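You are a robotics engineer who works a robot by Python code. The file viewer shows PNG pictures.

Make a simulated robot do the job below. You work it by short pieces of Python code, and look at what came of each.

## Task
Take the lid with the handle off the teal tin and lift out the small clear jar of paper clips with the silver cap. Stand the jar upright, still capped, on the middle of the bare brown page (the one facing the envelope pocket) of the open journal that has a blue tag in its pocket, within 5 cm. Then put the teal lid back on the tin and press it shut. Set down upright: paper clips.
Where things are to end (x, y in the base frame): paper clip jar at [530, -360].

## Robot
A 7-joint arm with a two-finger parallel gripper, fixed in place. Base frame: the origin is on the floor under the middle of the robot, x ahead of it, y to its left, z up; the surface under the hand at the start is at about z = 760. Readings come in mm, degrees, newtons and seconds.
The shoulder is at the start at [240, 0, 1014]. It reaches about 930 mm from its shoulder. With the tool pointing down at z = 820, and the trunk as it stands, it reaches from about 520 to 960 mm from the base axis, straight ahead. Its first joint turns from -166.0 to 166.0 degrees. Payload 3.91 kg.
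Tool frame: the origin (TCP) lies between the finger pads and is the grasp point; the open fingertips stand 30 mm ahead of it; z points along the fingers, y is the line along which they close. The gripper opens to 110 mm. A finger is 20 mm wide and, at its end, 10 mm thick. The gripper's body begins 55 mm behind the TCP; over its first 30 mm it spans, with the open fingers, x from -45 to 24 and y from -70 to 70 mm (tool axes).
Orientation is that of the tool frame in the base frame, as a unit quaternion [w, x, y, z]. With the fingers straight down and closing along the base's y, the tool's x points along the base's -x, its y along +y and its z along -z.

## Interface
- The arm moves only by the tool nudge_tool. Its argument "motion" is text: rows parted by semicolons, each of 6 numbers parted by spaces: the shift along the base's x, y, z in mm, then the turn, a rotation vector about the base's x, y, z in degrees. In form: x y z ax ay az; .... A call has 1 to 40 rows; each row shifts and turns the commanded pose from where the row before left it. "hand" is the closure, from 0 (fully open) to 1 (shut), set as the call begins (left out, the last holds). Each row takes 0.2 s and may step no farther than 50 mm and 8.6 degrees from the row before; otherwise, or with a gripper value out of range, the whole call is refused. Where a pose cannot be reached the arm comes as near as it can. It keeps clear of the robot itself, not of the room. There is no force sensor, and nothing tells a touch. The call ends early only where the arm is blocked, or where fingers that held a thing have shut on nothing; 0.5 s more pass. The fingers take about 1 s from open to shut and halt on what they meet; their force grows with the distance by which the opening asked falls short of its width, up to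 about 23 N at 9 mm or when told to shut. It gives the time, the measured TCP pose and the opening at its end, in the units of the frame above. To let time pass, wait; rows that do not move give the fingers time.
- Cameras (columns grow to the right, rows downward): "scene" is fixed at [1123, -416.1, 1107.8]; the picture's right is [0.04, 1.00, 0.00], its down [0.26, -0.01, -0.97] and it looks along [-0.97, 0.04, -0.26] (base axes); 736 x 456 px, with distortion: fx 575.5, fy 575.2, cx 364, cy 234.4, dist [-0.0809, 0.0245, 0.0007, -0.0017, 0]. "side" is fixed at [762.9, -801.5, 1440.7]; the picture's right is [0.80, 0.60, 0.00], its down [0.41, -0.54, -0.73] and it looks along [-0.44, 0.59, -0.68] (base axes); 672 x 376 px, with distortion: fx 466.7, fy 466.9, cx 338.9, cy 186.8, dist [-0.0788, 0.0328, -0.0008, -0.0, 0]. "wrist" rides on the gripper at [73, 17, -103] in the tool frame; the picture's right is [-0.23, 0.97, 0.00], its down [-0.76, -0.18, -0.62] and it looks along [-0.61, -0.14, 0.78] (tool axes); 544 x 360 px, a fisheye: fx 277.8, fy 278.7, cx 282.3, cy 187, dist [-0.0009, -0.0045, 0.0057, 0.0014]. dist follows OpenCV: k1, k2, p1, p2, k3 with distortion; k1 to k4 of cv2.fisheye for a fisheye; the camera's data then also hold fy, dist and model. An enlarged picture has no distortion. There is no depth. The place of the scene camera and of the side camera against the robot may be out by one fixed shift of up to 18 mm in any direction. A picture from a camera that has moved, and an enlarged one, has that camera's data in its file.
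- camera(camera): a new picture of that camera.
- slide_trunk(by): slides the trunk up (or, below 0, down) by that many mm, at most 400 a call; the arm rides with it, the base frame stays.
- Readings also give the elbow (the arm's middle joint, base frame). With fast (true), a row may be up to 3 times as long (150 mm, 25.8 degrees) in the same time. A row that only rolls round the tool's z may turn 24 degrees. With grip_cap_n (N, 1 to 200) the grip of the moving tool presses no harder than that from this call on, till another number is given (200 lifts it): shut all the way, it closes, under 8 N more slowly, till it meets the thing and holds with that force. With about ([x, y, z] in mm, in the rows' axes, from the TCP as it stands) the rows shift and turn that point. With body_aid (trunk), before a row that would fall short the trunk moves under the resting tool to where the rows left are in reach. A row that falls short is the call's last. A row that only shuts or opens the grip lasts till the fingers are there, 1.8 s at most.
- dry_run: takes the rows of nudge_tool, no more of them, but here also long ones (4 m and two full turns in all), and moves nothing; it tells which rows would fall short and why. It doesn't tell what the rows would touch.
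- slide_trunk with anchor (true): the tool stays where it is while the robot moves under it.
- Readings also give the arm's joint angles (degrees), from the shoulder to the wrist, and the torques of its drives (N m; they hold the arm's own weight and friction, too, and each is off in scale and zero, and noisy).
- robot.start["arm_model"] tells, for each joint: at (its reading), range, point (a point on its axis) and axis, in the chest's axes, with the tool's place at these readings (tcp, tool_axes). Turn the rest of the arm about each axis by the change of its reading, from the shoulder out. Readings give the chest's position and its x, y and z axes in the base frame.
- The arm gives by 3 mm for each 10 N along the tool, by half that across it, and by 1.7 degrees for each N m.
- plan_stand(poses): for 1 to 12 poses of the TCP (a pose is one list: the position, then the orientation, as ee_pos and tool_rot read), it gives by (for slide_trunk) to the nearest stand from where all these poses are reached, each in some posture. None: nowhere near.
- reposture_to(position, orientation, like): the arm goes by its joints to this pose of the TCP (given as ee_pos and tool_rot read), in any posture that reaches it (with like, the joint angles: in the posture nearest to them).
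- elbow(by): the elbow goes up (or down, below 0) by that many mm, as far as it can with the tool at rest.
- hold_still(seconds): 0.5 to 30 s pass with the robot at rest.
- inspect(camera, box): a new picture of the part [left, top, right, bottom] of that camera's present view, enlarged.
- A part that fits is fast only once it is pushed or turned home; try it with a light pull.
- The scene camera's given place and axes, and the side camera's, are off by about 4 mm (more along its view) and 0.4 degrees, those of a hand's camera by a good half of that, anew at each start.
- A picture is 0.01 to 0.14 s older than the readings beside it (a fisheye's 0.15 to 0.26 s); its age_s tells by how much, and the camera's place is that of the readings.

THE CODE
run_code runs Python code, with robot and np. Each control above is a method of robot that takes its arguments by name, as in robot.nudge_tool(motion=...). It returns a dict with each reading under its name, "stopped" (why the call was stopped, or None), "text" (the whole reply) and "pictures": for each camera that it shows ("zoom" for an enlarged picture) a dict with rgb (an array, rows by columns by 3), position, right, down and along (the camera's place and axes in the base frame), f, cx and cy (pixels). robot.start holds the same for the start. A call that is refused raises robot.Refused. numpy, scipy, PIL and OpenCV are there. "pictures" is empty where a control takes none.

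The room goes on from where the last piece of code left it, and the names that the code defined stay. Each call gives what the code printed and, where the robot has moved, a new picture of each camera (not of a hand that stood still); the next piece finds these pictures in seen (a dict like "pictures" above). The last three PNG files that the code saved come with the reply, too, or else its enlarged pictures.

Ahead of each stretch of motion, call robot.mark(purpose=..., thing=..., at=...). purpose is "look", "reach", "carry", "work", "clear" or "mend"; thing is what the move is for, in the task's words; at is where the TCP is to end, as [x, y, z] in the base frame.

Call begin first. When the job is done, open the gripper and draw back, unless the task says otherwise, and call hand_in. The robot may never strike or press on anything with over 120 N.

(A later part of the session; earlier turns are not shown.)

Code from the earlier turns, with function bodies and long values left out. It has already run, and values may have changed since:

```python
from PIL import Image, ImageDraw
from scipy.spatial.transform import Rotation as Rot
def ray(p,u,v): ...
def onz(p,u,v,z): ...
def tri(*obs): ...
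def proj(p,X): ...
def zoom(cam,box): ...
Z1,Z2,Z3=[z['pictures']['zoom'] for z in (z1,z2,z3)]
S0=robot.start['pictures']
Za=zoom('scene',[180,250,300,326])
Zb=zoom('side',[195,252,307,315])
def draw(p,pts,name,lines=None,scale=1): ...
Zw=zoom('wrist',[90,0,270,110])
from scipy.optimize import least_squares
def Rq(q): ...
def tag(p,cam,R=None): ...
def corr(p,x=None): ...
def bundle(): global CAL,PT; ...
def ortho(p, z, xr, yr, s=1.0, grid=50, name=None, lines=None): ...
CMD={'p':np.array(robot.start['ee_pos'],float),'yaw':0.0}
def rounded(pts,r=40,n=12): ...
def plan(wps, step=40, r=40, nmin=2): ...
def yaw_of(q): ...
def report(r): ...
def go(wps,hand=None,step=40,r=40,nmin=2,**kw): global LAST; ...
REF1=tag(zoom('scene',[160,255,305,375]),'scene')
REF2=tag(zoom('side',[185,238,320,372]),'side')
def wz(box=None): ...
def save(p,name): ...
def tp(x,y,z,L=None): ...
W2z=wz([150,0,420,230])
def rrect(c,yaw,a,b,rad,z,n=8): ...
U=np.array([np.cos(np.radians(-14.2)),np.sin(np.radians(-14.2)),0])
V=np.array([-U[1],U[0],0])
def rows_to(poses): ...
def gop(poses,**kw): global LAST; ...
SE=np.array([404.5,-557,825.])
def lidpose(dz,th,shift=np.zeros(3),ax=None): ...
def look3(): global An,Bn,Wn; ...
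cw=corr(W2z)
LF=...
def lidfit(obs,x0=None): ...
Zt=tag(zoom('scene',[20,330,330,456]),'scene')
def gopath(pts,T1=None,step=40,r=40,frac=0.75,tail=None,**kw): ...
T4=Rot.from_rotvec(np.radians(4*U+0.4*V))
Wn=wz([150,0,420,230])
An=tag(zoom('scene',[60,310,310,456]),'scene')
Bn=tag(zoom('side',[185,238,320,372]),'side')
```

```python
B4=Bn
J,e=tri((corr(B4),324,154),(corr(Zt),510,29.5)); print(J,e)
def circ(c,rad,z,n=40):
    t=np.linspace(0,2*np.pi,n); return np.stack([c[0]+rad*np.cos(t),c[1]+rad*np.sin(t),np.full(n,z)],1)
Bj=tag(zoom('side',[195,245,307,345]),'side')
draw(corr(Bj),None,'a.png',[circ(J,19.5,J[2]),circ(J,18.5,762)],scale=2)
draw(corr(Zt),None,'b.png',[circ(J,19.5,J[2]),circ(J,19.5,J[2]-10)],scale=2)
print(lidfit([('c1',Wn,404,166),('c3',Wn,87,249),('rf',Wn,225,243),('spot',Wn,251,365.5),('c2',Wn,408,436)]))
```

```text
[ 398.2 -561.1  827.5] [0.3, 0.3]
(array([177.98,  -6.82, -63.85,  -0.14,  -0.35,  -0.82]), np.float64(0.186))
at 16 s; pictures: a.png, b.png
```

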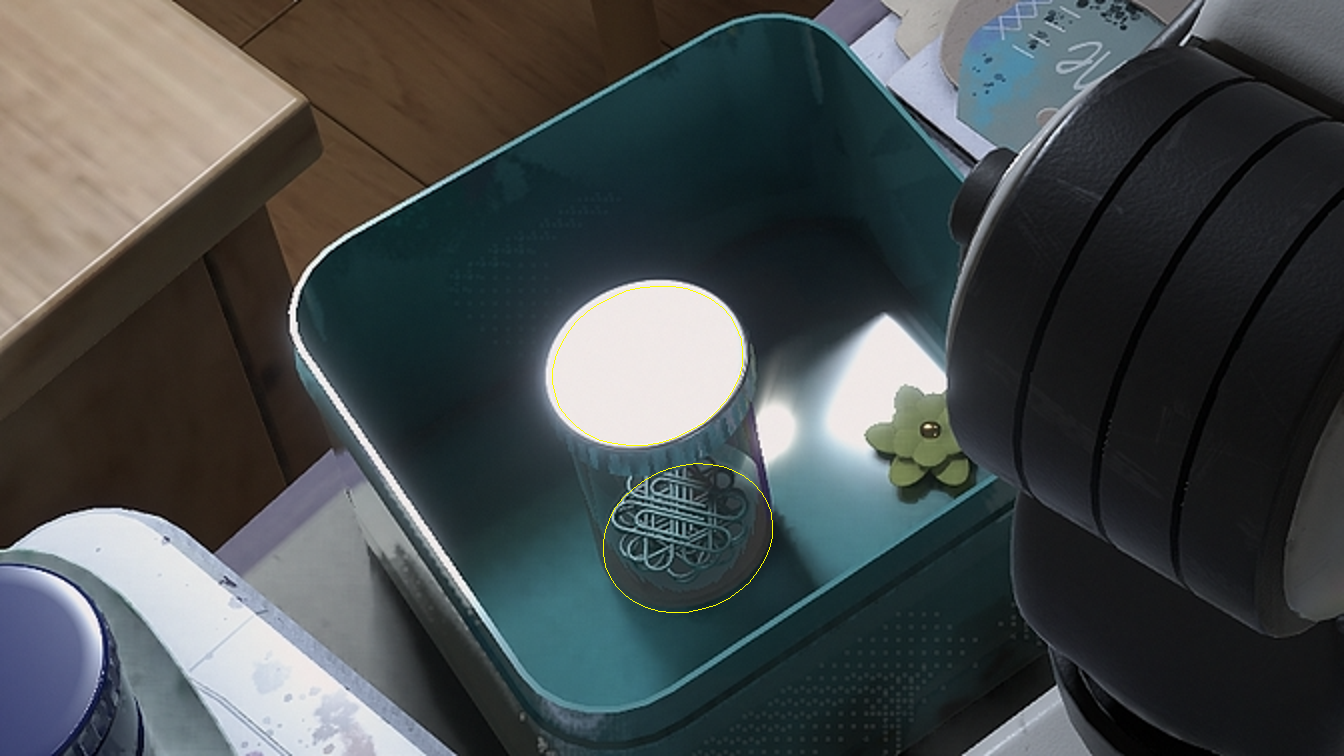

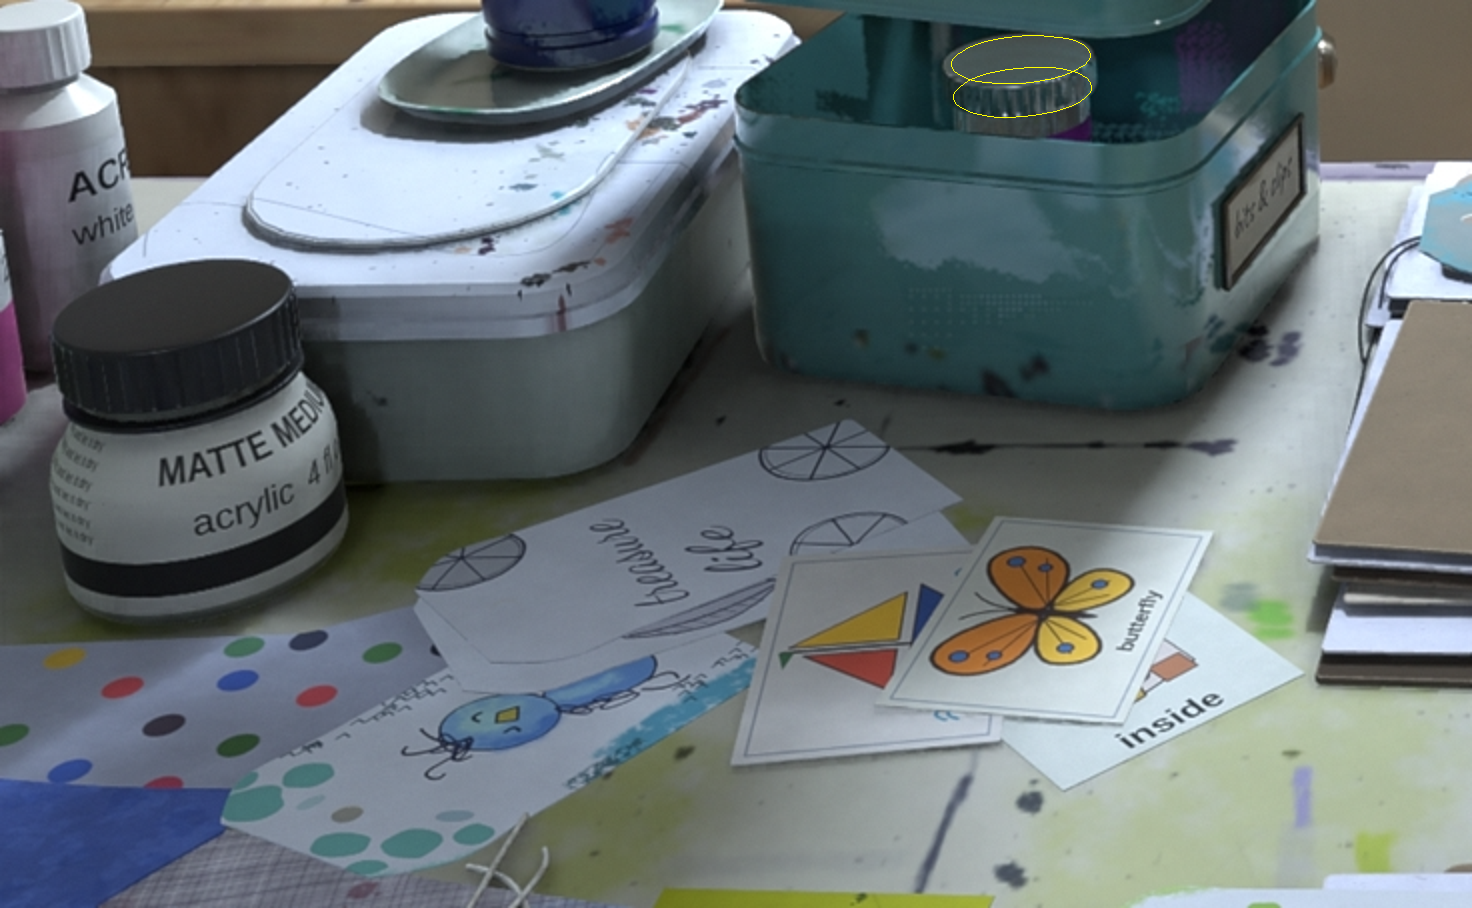

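```python
robot.mark(purpose='clear',thing='teal lid',at=[580,-570,815])
r=robot.nudge_tool(motion='0 0 0 0 0 0',hand=0.44); LAST=r; report(r)
robot.mark(purpose='reach',thing='jar of paper clips',at=[398,-561,822])
r=gopath([[578,-571,915],[398,-561,915],[398,-561,880]],Rot.identity(),step=40,r=[55,35],frac=0.5)
W5=wz([130,0,440,240]); A5=tag(zoom('scene',[150,245,315,380]),'scene'); B5=tag(zoom('side',[185,238,320,372]),'side')
save(W5,'a.png');save(A5,'b.png');save(B5,'c.png')
```

```text
t 16.7 stopped None pos [580.0, -570.6, 813.7] yaw -14.3 tilt [0.48 3.86] open 61.6 
  q [33.6, 93.8, 96.2, 53.1, -96.0, -91.2, -72.0] 
  tq [0.9, 32.3, -5.95, -2.02, -0.03, 0.07, 0.06] elbow [518.0, -229.2, 1032.5] chest [139.7, -0.5, 1011.4]
t 19.3 stopped None pos [397.1, -563.0, 878.9] yaw -14.3 tilt [0.01 0.11] open 61.6 
  q [32.9, 99.9, 90.9, 82.2, -100.0, -90.6, -100.8] 
  tq [0.45, 27.3, -7.66, -2.55, -0.08, 0.21, 0.11] elbow [521.8, -223.6, 1076.4] chest [138.2, 0.1, 1014.1]
cmd [ 398. -561.  880.] [0. 0. 0.]
at 19 s; pictures: scene, wrist, side, a.png, b.png, c.png
```

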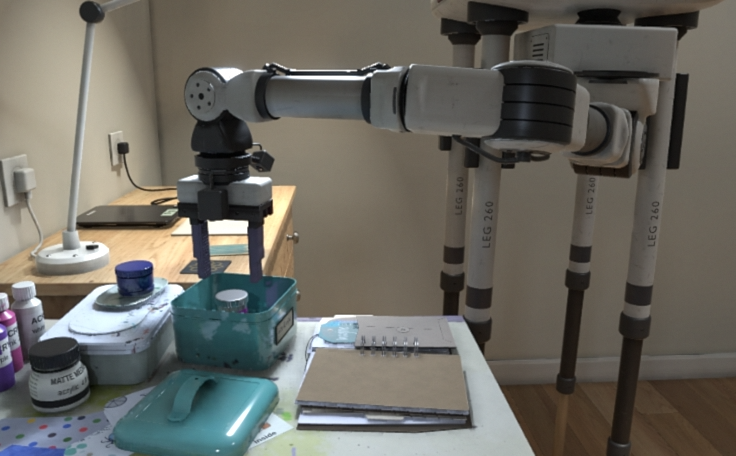

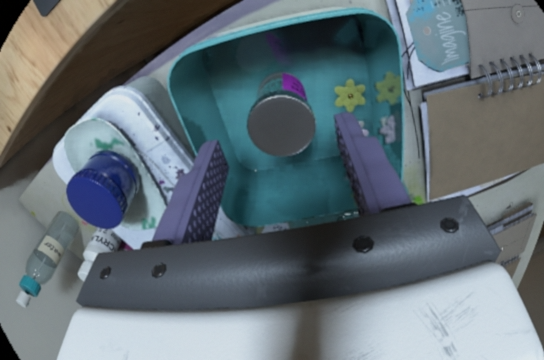

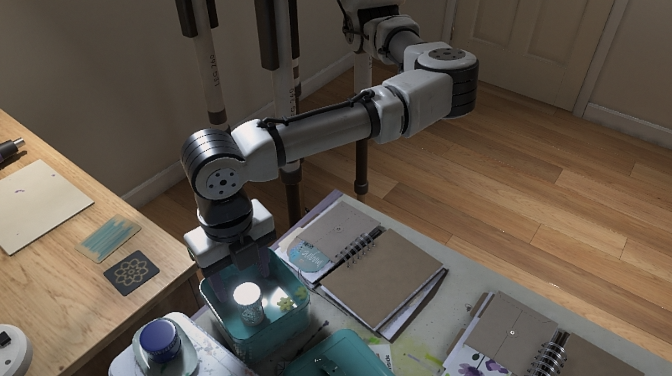

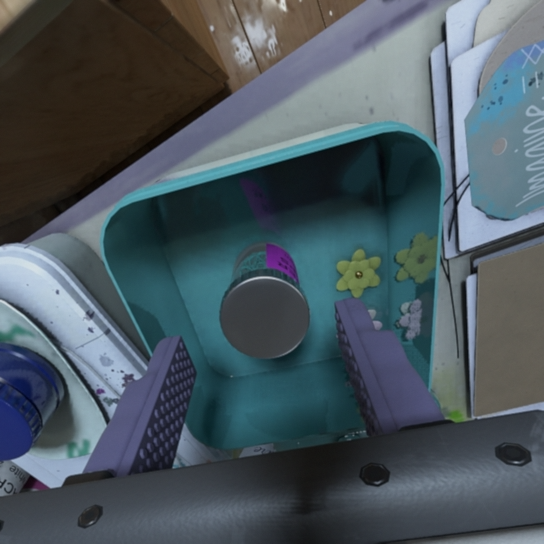

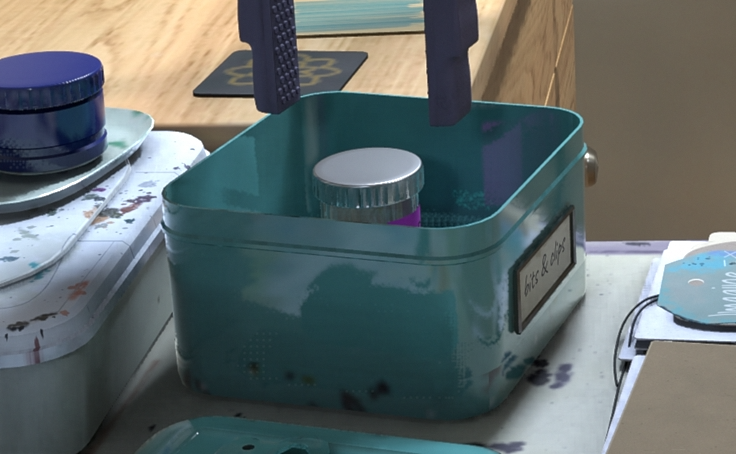

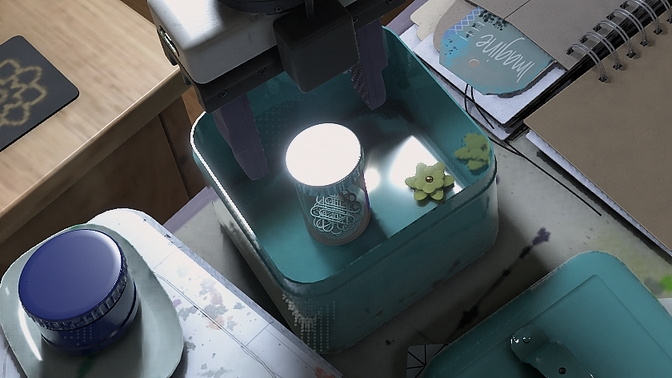

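```python
L5=dict(LAST)
fing=[[tp(x,s*y,30) for x,y in [(-10,31),(10,31),(10,48),(-10,48),(-10,31)]] for s in (-1,1)]
ortho(corr(W5),827.5,(320,490),(-640,-470),5,grid=10,name='a.png',lines=[circ(J,21,827.5)]+fing)
ortho(corr(W5),834,(320,490),(-640,-470),5,grid=10,name='b.png',lines=[rrect((405.5,-552.5),-14.2,67,67,20,834)])
draw(corr(A5),None,'c.png',[rrect((405.5,-552.5),-14.2,67,67,20,834)],scale=2)
```

```text
at 19 s; pictures: a.png, b.png, c.png
```

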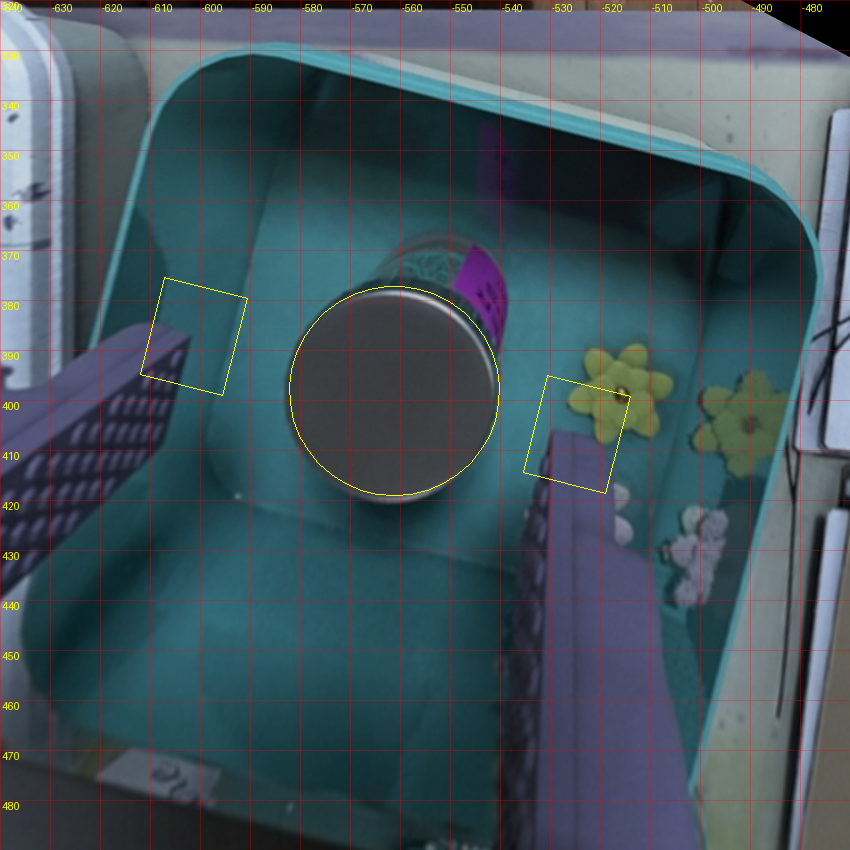

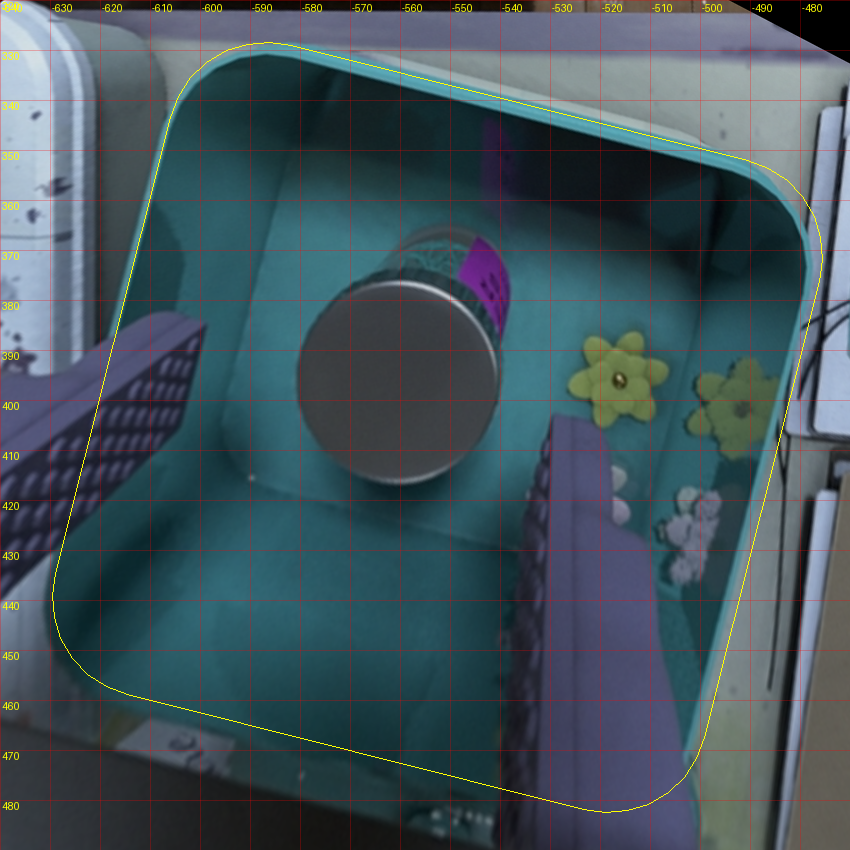

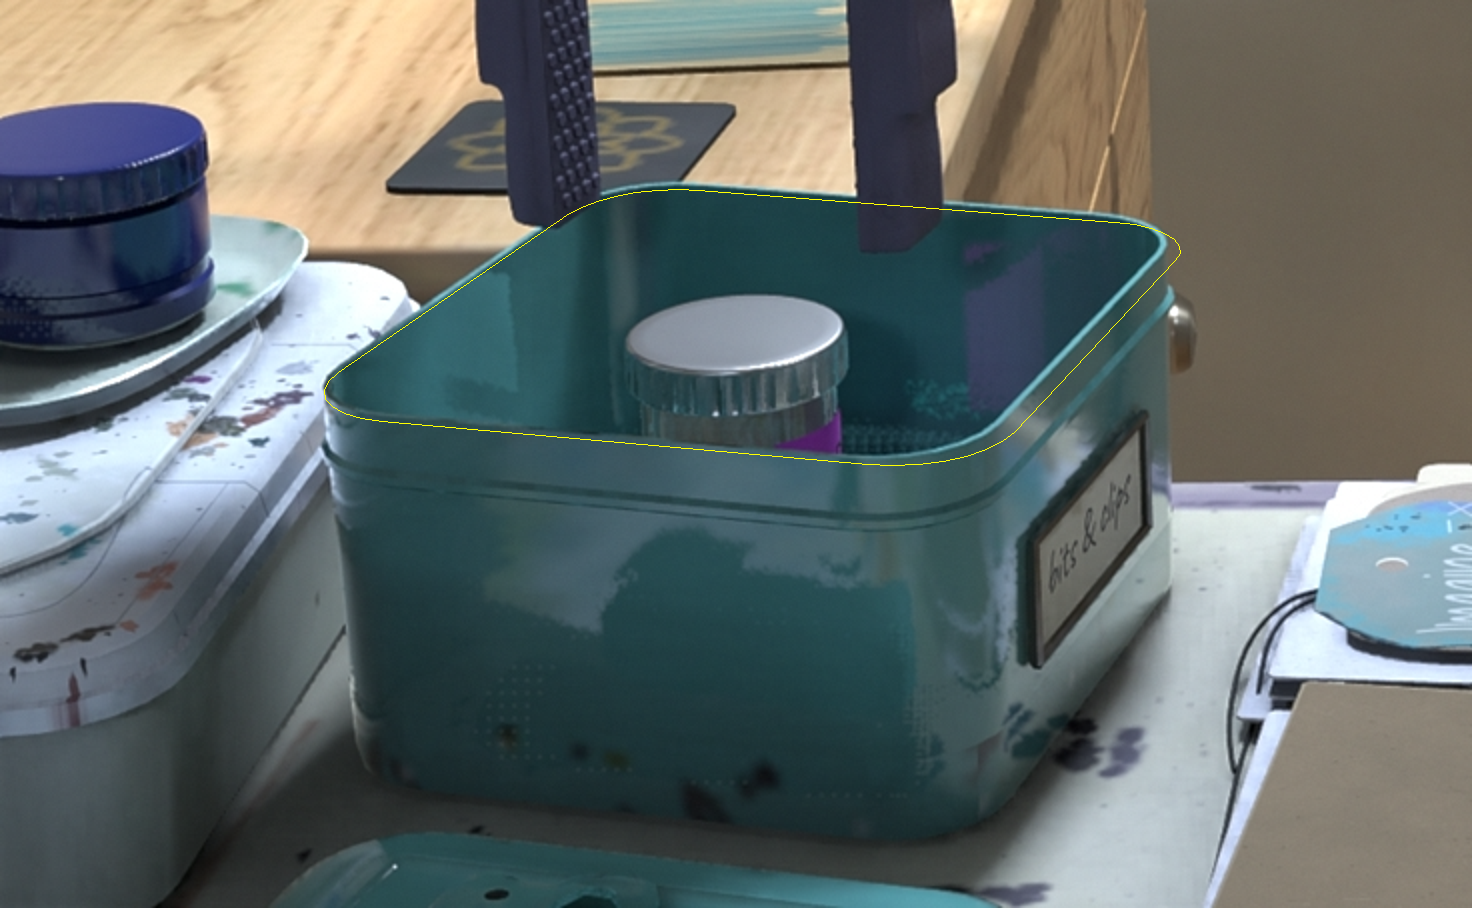

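```python
robot.mark(purpose='reach',thing='jar of paper clips',at=[399,-561,822])
r=gopath([[399.4,-559.8,862],[399.4,-559.8,823]],step=25,r=10)
r=robot.nudge_tool(motion='0 0 0 0 0 0',hand=1.0,grip_cap_n=15); LAST=r; report(r); GJ=dict(r)
W6=wz([130,0,440,240]); A6=tag(zoom('scene',[150,245,315,380]),'scene'); B6=tag(zoom('side',[185,238,320,372]),'side')
save(W6,'a.png');save(A6,'b.png');save(B6,'c.png')
```

```text
t 20.7 stopped None pos [400.7, -561.1, 824.1] yaw -14.1 tilt [-0.1   0.13] open 61.6 
  q [32.6, 96.1, 94.7, 83.3, -96.7, -86.2, -101.2] 
  tq [1.06, 27.68, -7.8, -2.04, -0.04, 0.16, 0.06] elbow [525.0, -220.2, 1048.2] chest [140.5, 0.7, 1013.6]
cmd [ 399.4 -559.8  823. ] [0. 0. 0.]
t 22.6 stopped None pos [400.7, -561.1, 824.1] yaw -14.1 tilt [-0.1   0.13] open 41.6 
  q [32.6, 96.1, 94.7, 83.3, -96.7, -86.2, -101.2] 
  tq [0.7, 27.2, -7.57, -2.2, -0.05, 0.28, 0.11] elbow [525.0, -220.2, 1048.2] chest [140.5, 0.7, 1013.6]
at 23 s; pictures: scene, wrist, side, a.png, b.png, c.png
```

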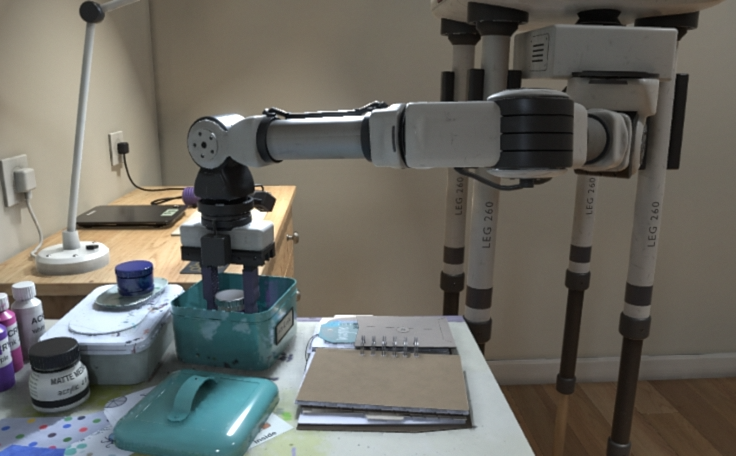

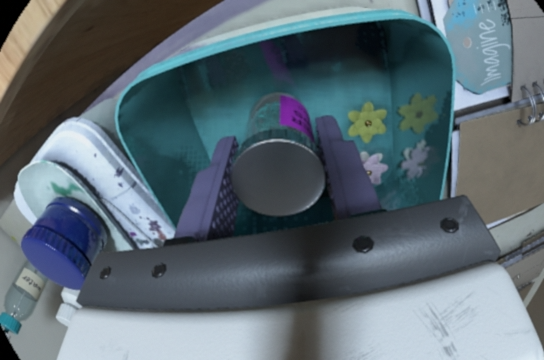

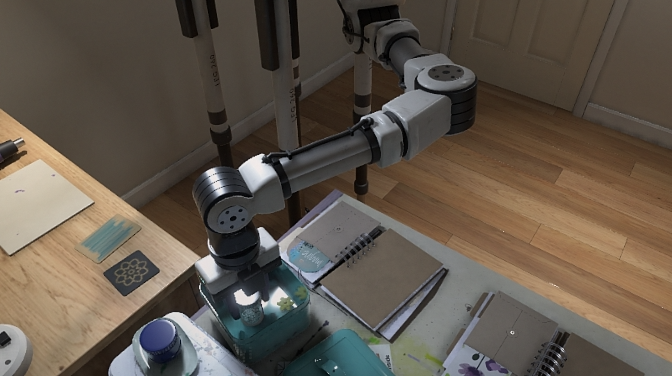

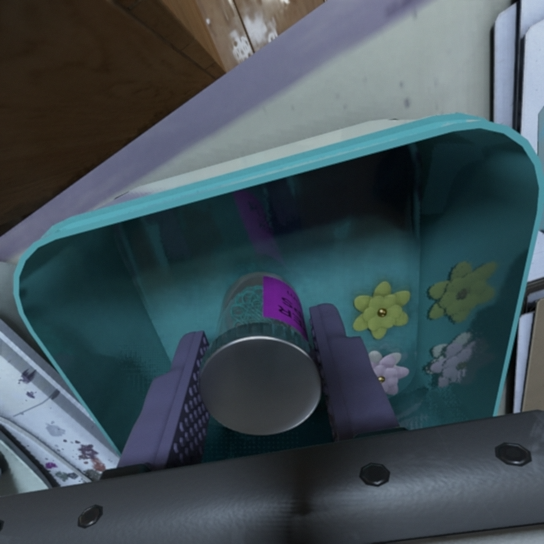

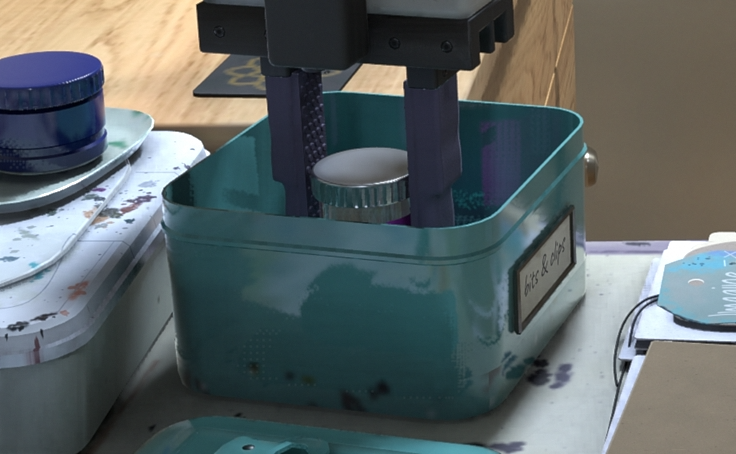

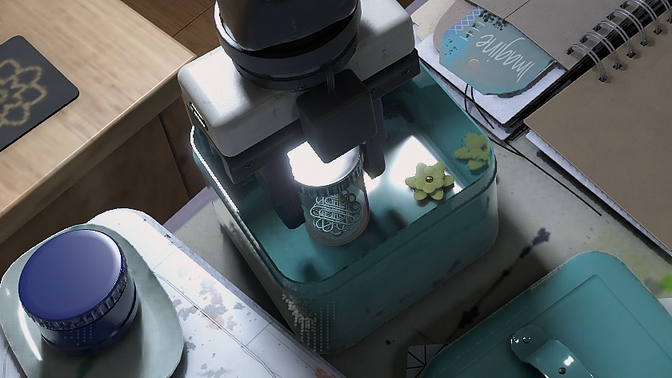

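```python
robot.mark(purpose='carry',thing='jar of paper clips',at=[529,-363,836])
r=gopath([[399.4,-559.8,932],[529,-363,925],[529,-363,845]],step=38,r=[38,65])
W7=wz([130,0,440,240]); A7=tag(zoom('scene',[320,295,450,395]),'scene'); B7=tag(zoom('side',[310,200,460,340]),'side')
save(W7,'a.png');save(A7,'b.png');save(B7,'c.png')
```

```text
t 25.6 stopped None pos [530.0, -365.0, 846.5] yaw -14.3 tilt [-0.09  0.24] open 41.6 
  q [-4.0, 97.5, 89.7, 110.6, -97.2, -87.8, -92.2] 
  tq [0.2, 21.65, -7.36, -1.19, 0.04, 0.26, 0.03] elbow [598.0, -7.3, 1059.1] chest [140.6, 0.7, 1014.1]
cmd [ 529. -363.  845.] [0. 0. 0.]
at 26 s; pictures: scene, wrist, side, a.png, b.png, c.png
```

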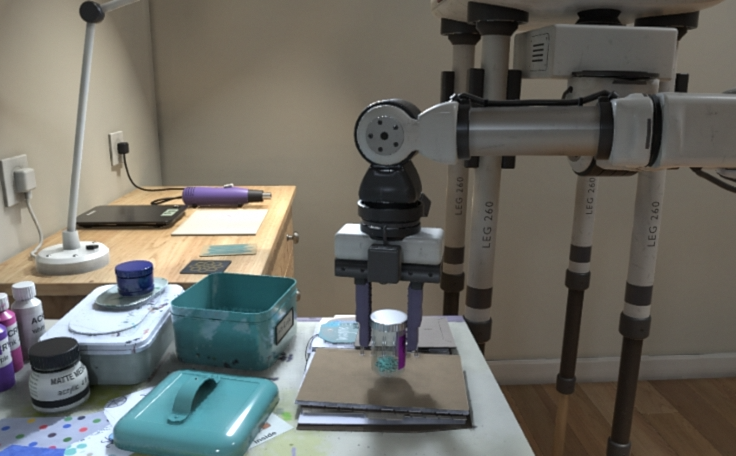

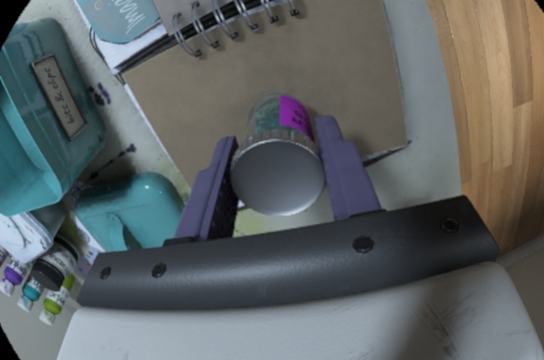

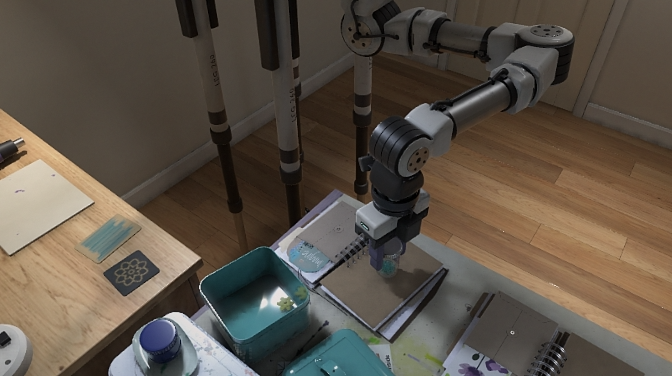

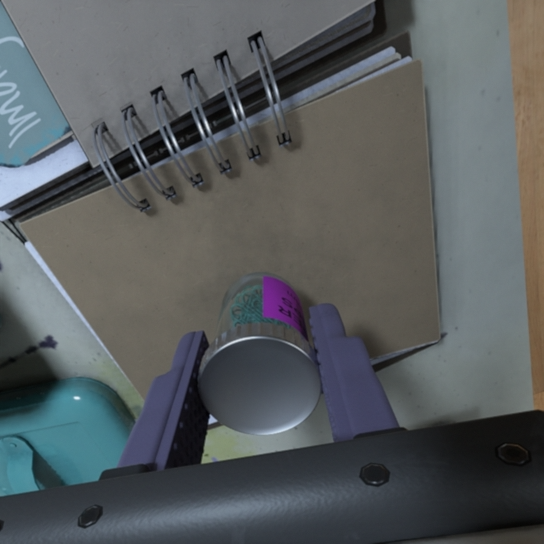

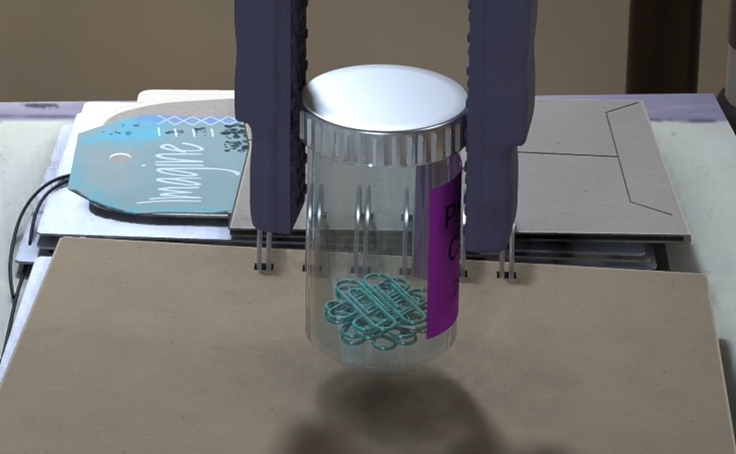

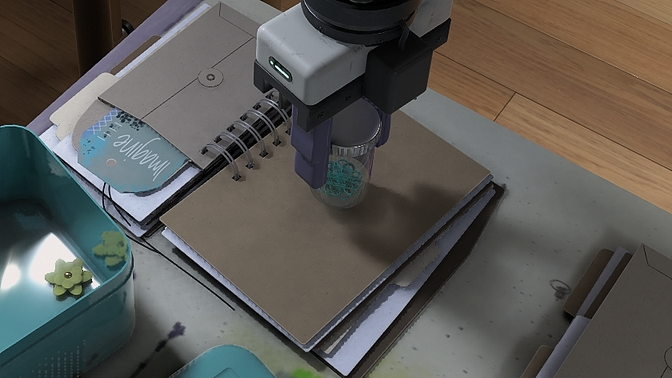

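```python
robot.mark(purpose='carry',thing='jar of paper clips',at=[529,-363,834.5])
r=gop([(np.array([529,-363,z]),CMD['T']) for z in (841.5,838,835.5,834)])
W8=wz([130,0,440,240]); A8=tag(zoom('scene',[320,295,450,395]),'scene'); Bl=tag(zoom('side',[270,310,410,376]),'side'); Al=tag(zoom('scene',[105,355,290,456]),'scene')
jc=np.array(LAST['ee_pos'])+[-1.5,0,0]
draw(corr(A8),None,'a.png',[circ(jc,19,773)],scale=1);save(Al,'b.png');save(Bl,'c.png')
```

```text
t 26.7 stopped None pos [529.6, -363.7, 833.3] yaw -14.3 tilt [-0.09  0.24] open 41.6 
  q [-4.0, 96.5, 90.7, 111.0, -95.9, -87.2, -92.5] 
  tq [0.41, 22.02, -7.49, -1.35, 0.05, 0.26, -0.03] elbow [597.3, -10.6, 1053.4] chest [140.5, 0.7, 1014.1]
cmd [ 529. -363.  834.] [0. 0. 0.]
at 27 s; pictures: scene, wrist, side, a.png, b.png, c.png
```

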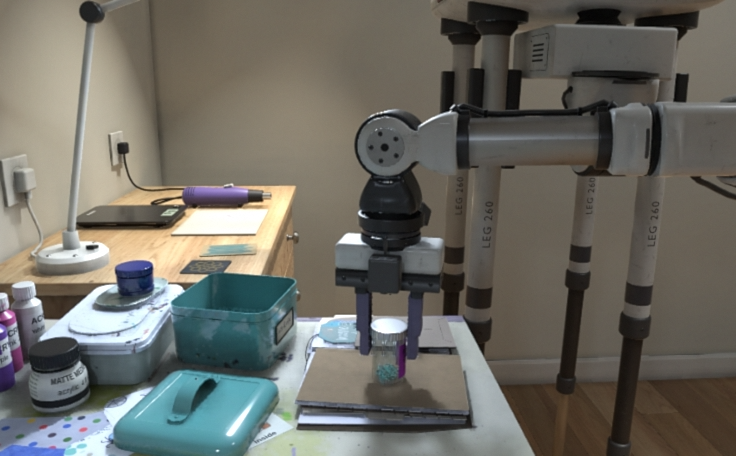

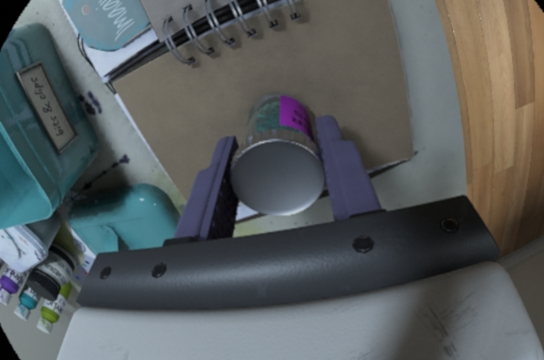

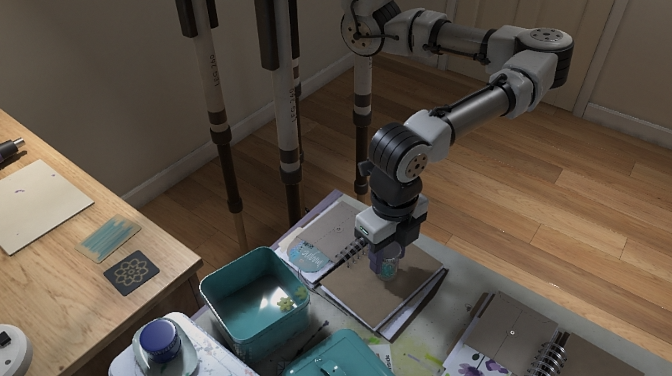

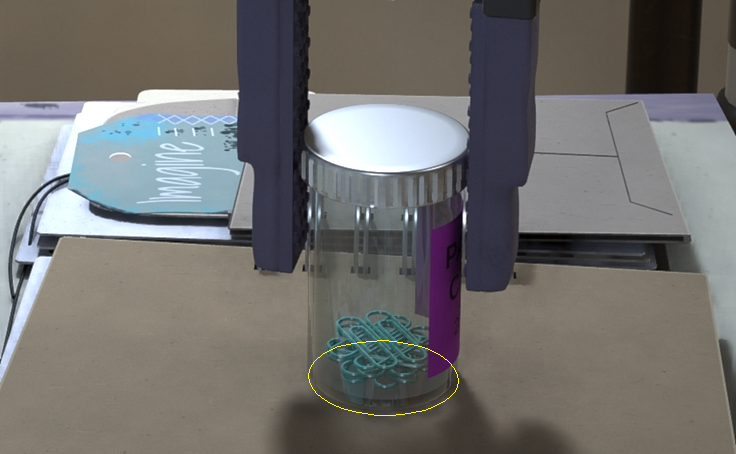

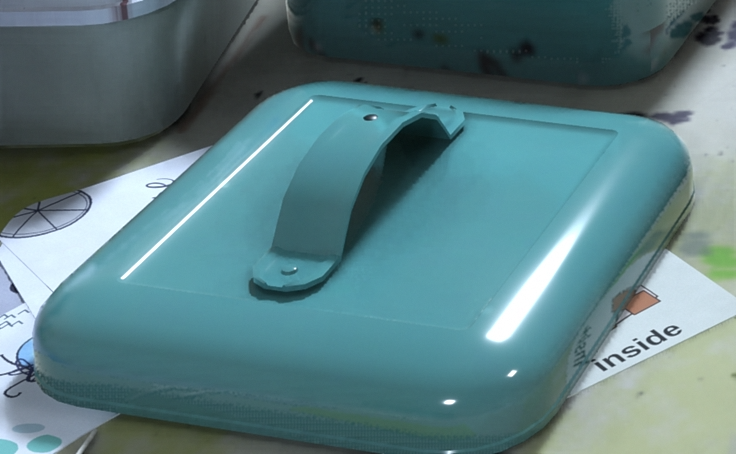

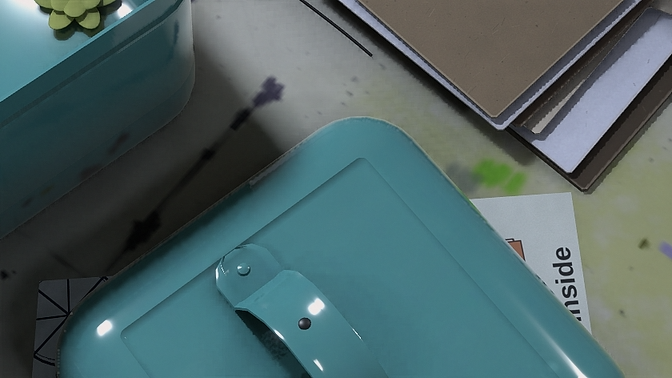

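```python
print(proj(corr(A8),[[529,-363,850],[529,-363,839]]))
for k,a,b,a0,b0 in [('spot',(370,117),(304,323),(312,100),(282,152)),('c1',(618,131),(363,157),(607,142),(393,3)),('c3',(313,96),(121,333),(226,116),(82,181))]:
    X,e=tri((corr(Al),*a),(corr(Bl),*b)); X0,e0=tri((corr(Za),*a0),(corr(Zb),*b0)); print(k,X,e,X0,X-X0)
print(onz(corr(Al),289,270,784.5),onz(corr(Bl),244,269,785))
```

```text
[[391.70665143  96.16608067]
 [390.90875971 137.60712056]]
spot [ 570.8 -569.5  799.6] [0.4, 0.4] [ 394.  -561.7  865.4] [176.8  -7.8 -65.8]
c1 [ 546.8 -507.2  780.6] [0.2, 0.2] [ 370.1 -500.1  846.7] [176.7  -7.1 -66.1]
c3 [ 523.1 -598.2  780.7] [0.6, 0.6] [ 347.3 -591.1  846.5] [175.8  -7.1 -65.8]
[ 620.08223943 -579.11034588  784.5       ] [ 541.17914676 -561.14378046  785.        ]
at 27 s; pictures: none, as the robot has not moved
```

```python
robot.mark(purpose='clear',thing='jar of paper clips',at=[529,-363,834])
r=robot.nudge_tool(motion='0 0 0 0 0 0',hand=0.42,grip_cap_n=200); LAST=r; report(r)
robot.mark(purpose='reach',thing='handle of the teal lid',at=[579.8,-569.6,812])
r=gopath([[529,-363,912],[579.8,-569.6,890],[579.8,-569.6,817]],Rot.from_euler('z',-0.3,degrees=True),step=40,r=[36,55],tail=[[579.8,-569.6,812]])
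W9=wz([150,0,420,230]); A9=tag(zoom('scene',[105,345,290,456]),'scene'); J9=tag(zoom('scene',[320,295,450,395]),'scene')
save(W9,'a.png');save(A9,'b.png');save(J9,'c.png')
```

```text
t 27.7 stopped None pos [529.6, -363.6, 833.4] yaw -14.1 tilt [-0.09  0.24] open 64.0 
  q [-4.1, 96.5, 90.7, 111.0, -96.0, -87.1, -92.5] 
  tq [0.88, 22.07, -7.44, -1.51, -0.03, 0.25, 0.08] elbow [597.3, -10.6, 1053.4] chest [140.5, 0.7, 1014.1]
t 30.5 stopped None pos [579.4, -572.4, 811.0] yaw -14.1 tilt [0. 0.] open 63.9 
  q [30.7, 92.7, 94.4, 57.3, -94.7, -87.8, -73.5] 
  tq [0.65, 29.3, -5.25, -0.54, 0.03, 0.18, 0.06] elbow [531.5, -214.4, 1025.1] chest [140.4, 0.9, 1013.2]
cmd [ 579.8 -569.6  812. ] [ 0.   0.  -0.3]
at 30 s; pictures: scene, wrist, side, a.png, b.png, c.png
```

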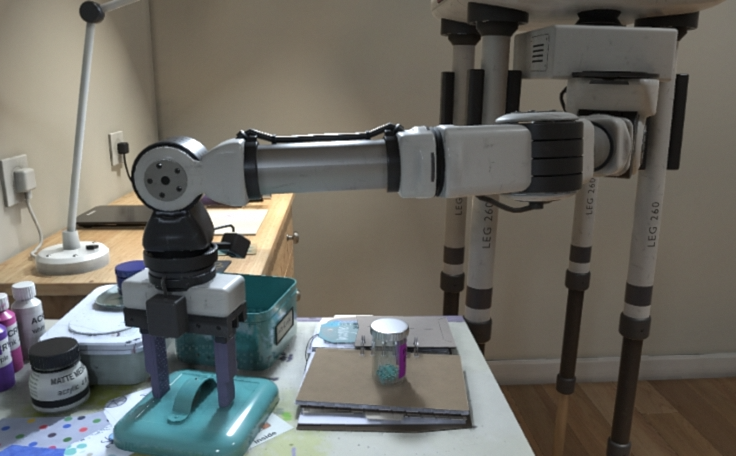

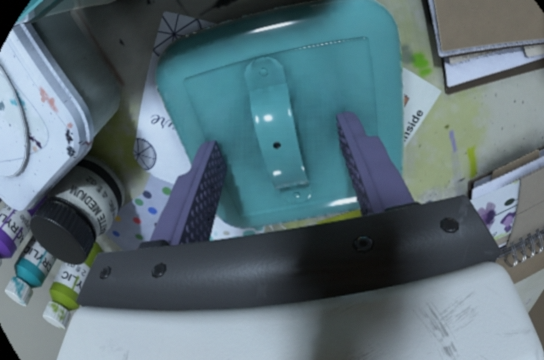

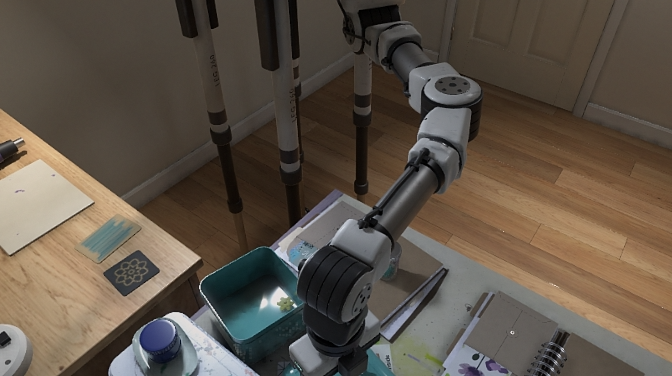

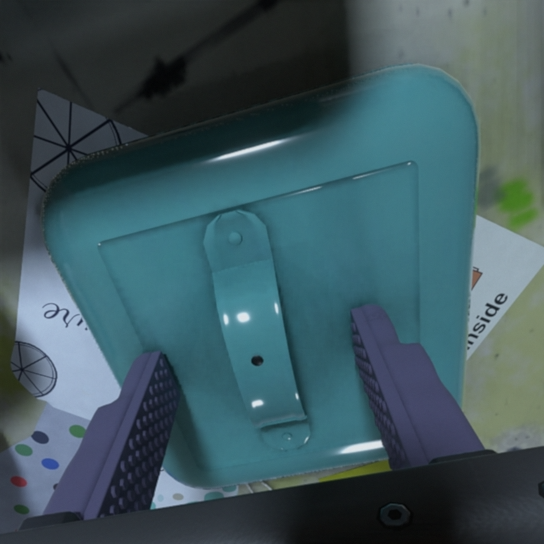

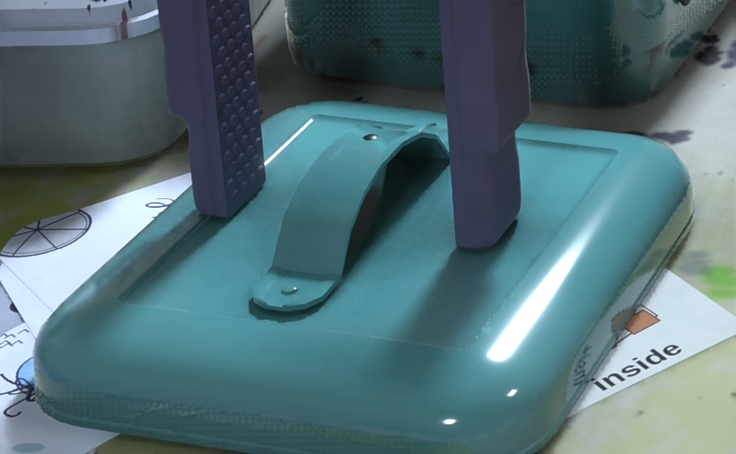

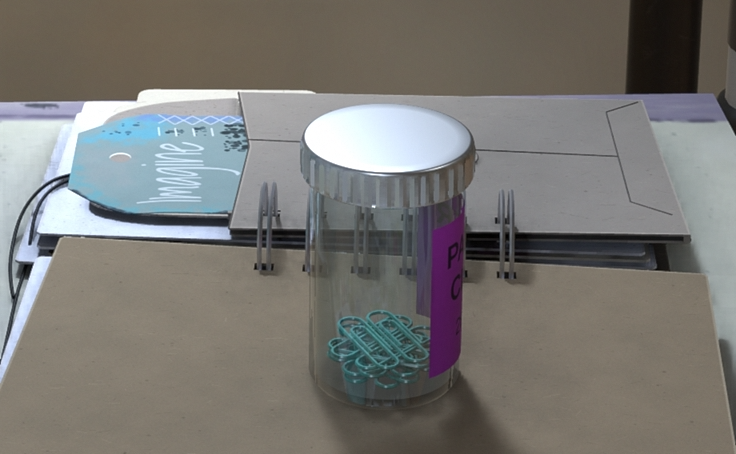

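```python
robot.mark(purpose='reach',thing='handle of the teal lid',at=[580.2,-568,812])
q=np.array([580.2,-568,812.])
r=gop([(q,CMD['T'])]*4,hand=1.0)
W10=wz([150,0,420,230]); A10=tag(zoom('scene',[160,255,305,375]),'scene'); B10=tag(zoom('side',[185,238,320,372]),'side')
save(W10,'a.png')
def crop(p,b,s): return Image.fromarray(p['rgb']).crop(b).resize(((b[2]-b[0])*s,(b[3]-b[1])*s),Image.BICUBIC)
def sbs(ims,name):
    W=sum(i.width for i in ims); o=Image.new('RGB',(W,max(i.height for i in ims))); x=0
    for i in ims: o.paste(i,(x,0)); x+=i.width
    o.save(name)
sbs([crop(REF1,(490,170,630,350),4),crop(A10,(490,170,630,350),4)],'b.png')
draw(corr(B10),None,'c.png',[rrect((405.5,-553.7),-14.2,67,66,20,835)],scale=2)
```

```text
t 31.6 stopped None pos [581.0, -568.8, 810.7] yaw -14.4 tilt [ 0.09 -0.24] open 17.4 
  q [29.9, 92.7, 94.3, 58.5, -94.5, -87.5, -73.7] 
  tq [1.84, 28.73, -5.77, -1.24, -0.11, 0.28, 0.08] elbow [535.2, -211.8, 1028.7] chest [140.4, 0.9, 1013.1]
cmd [ 580.2 -568.   812. ] [ 0.   0.  -0.3]
at 33 s; pictures: scene, wrist, side, a.png, b.png, c.png
```

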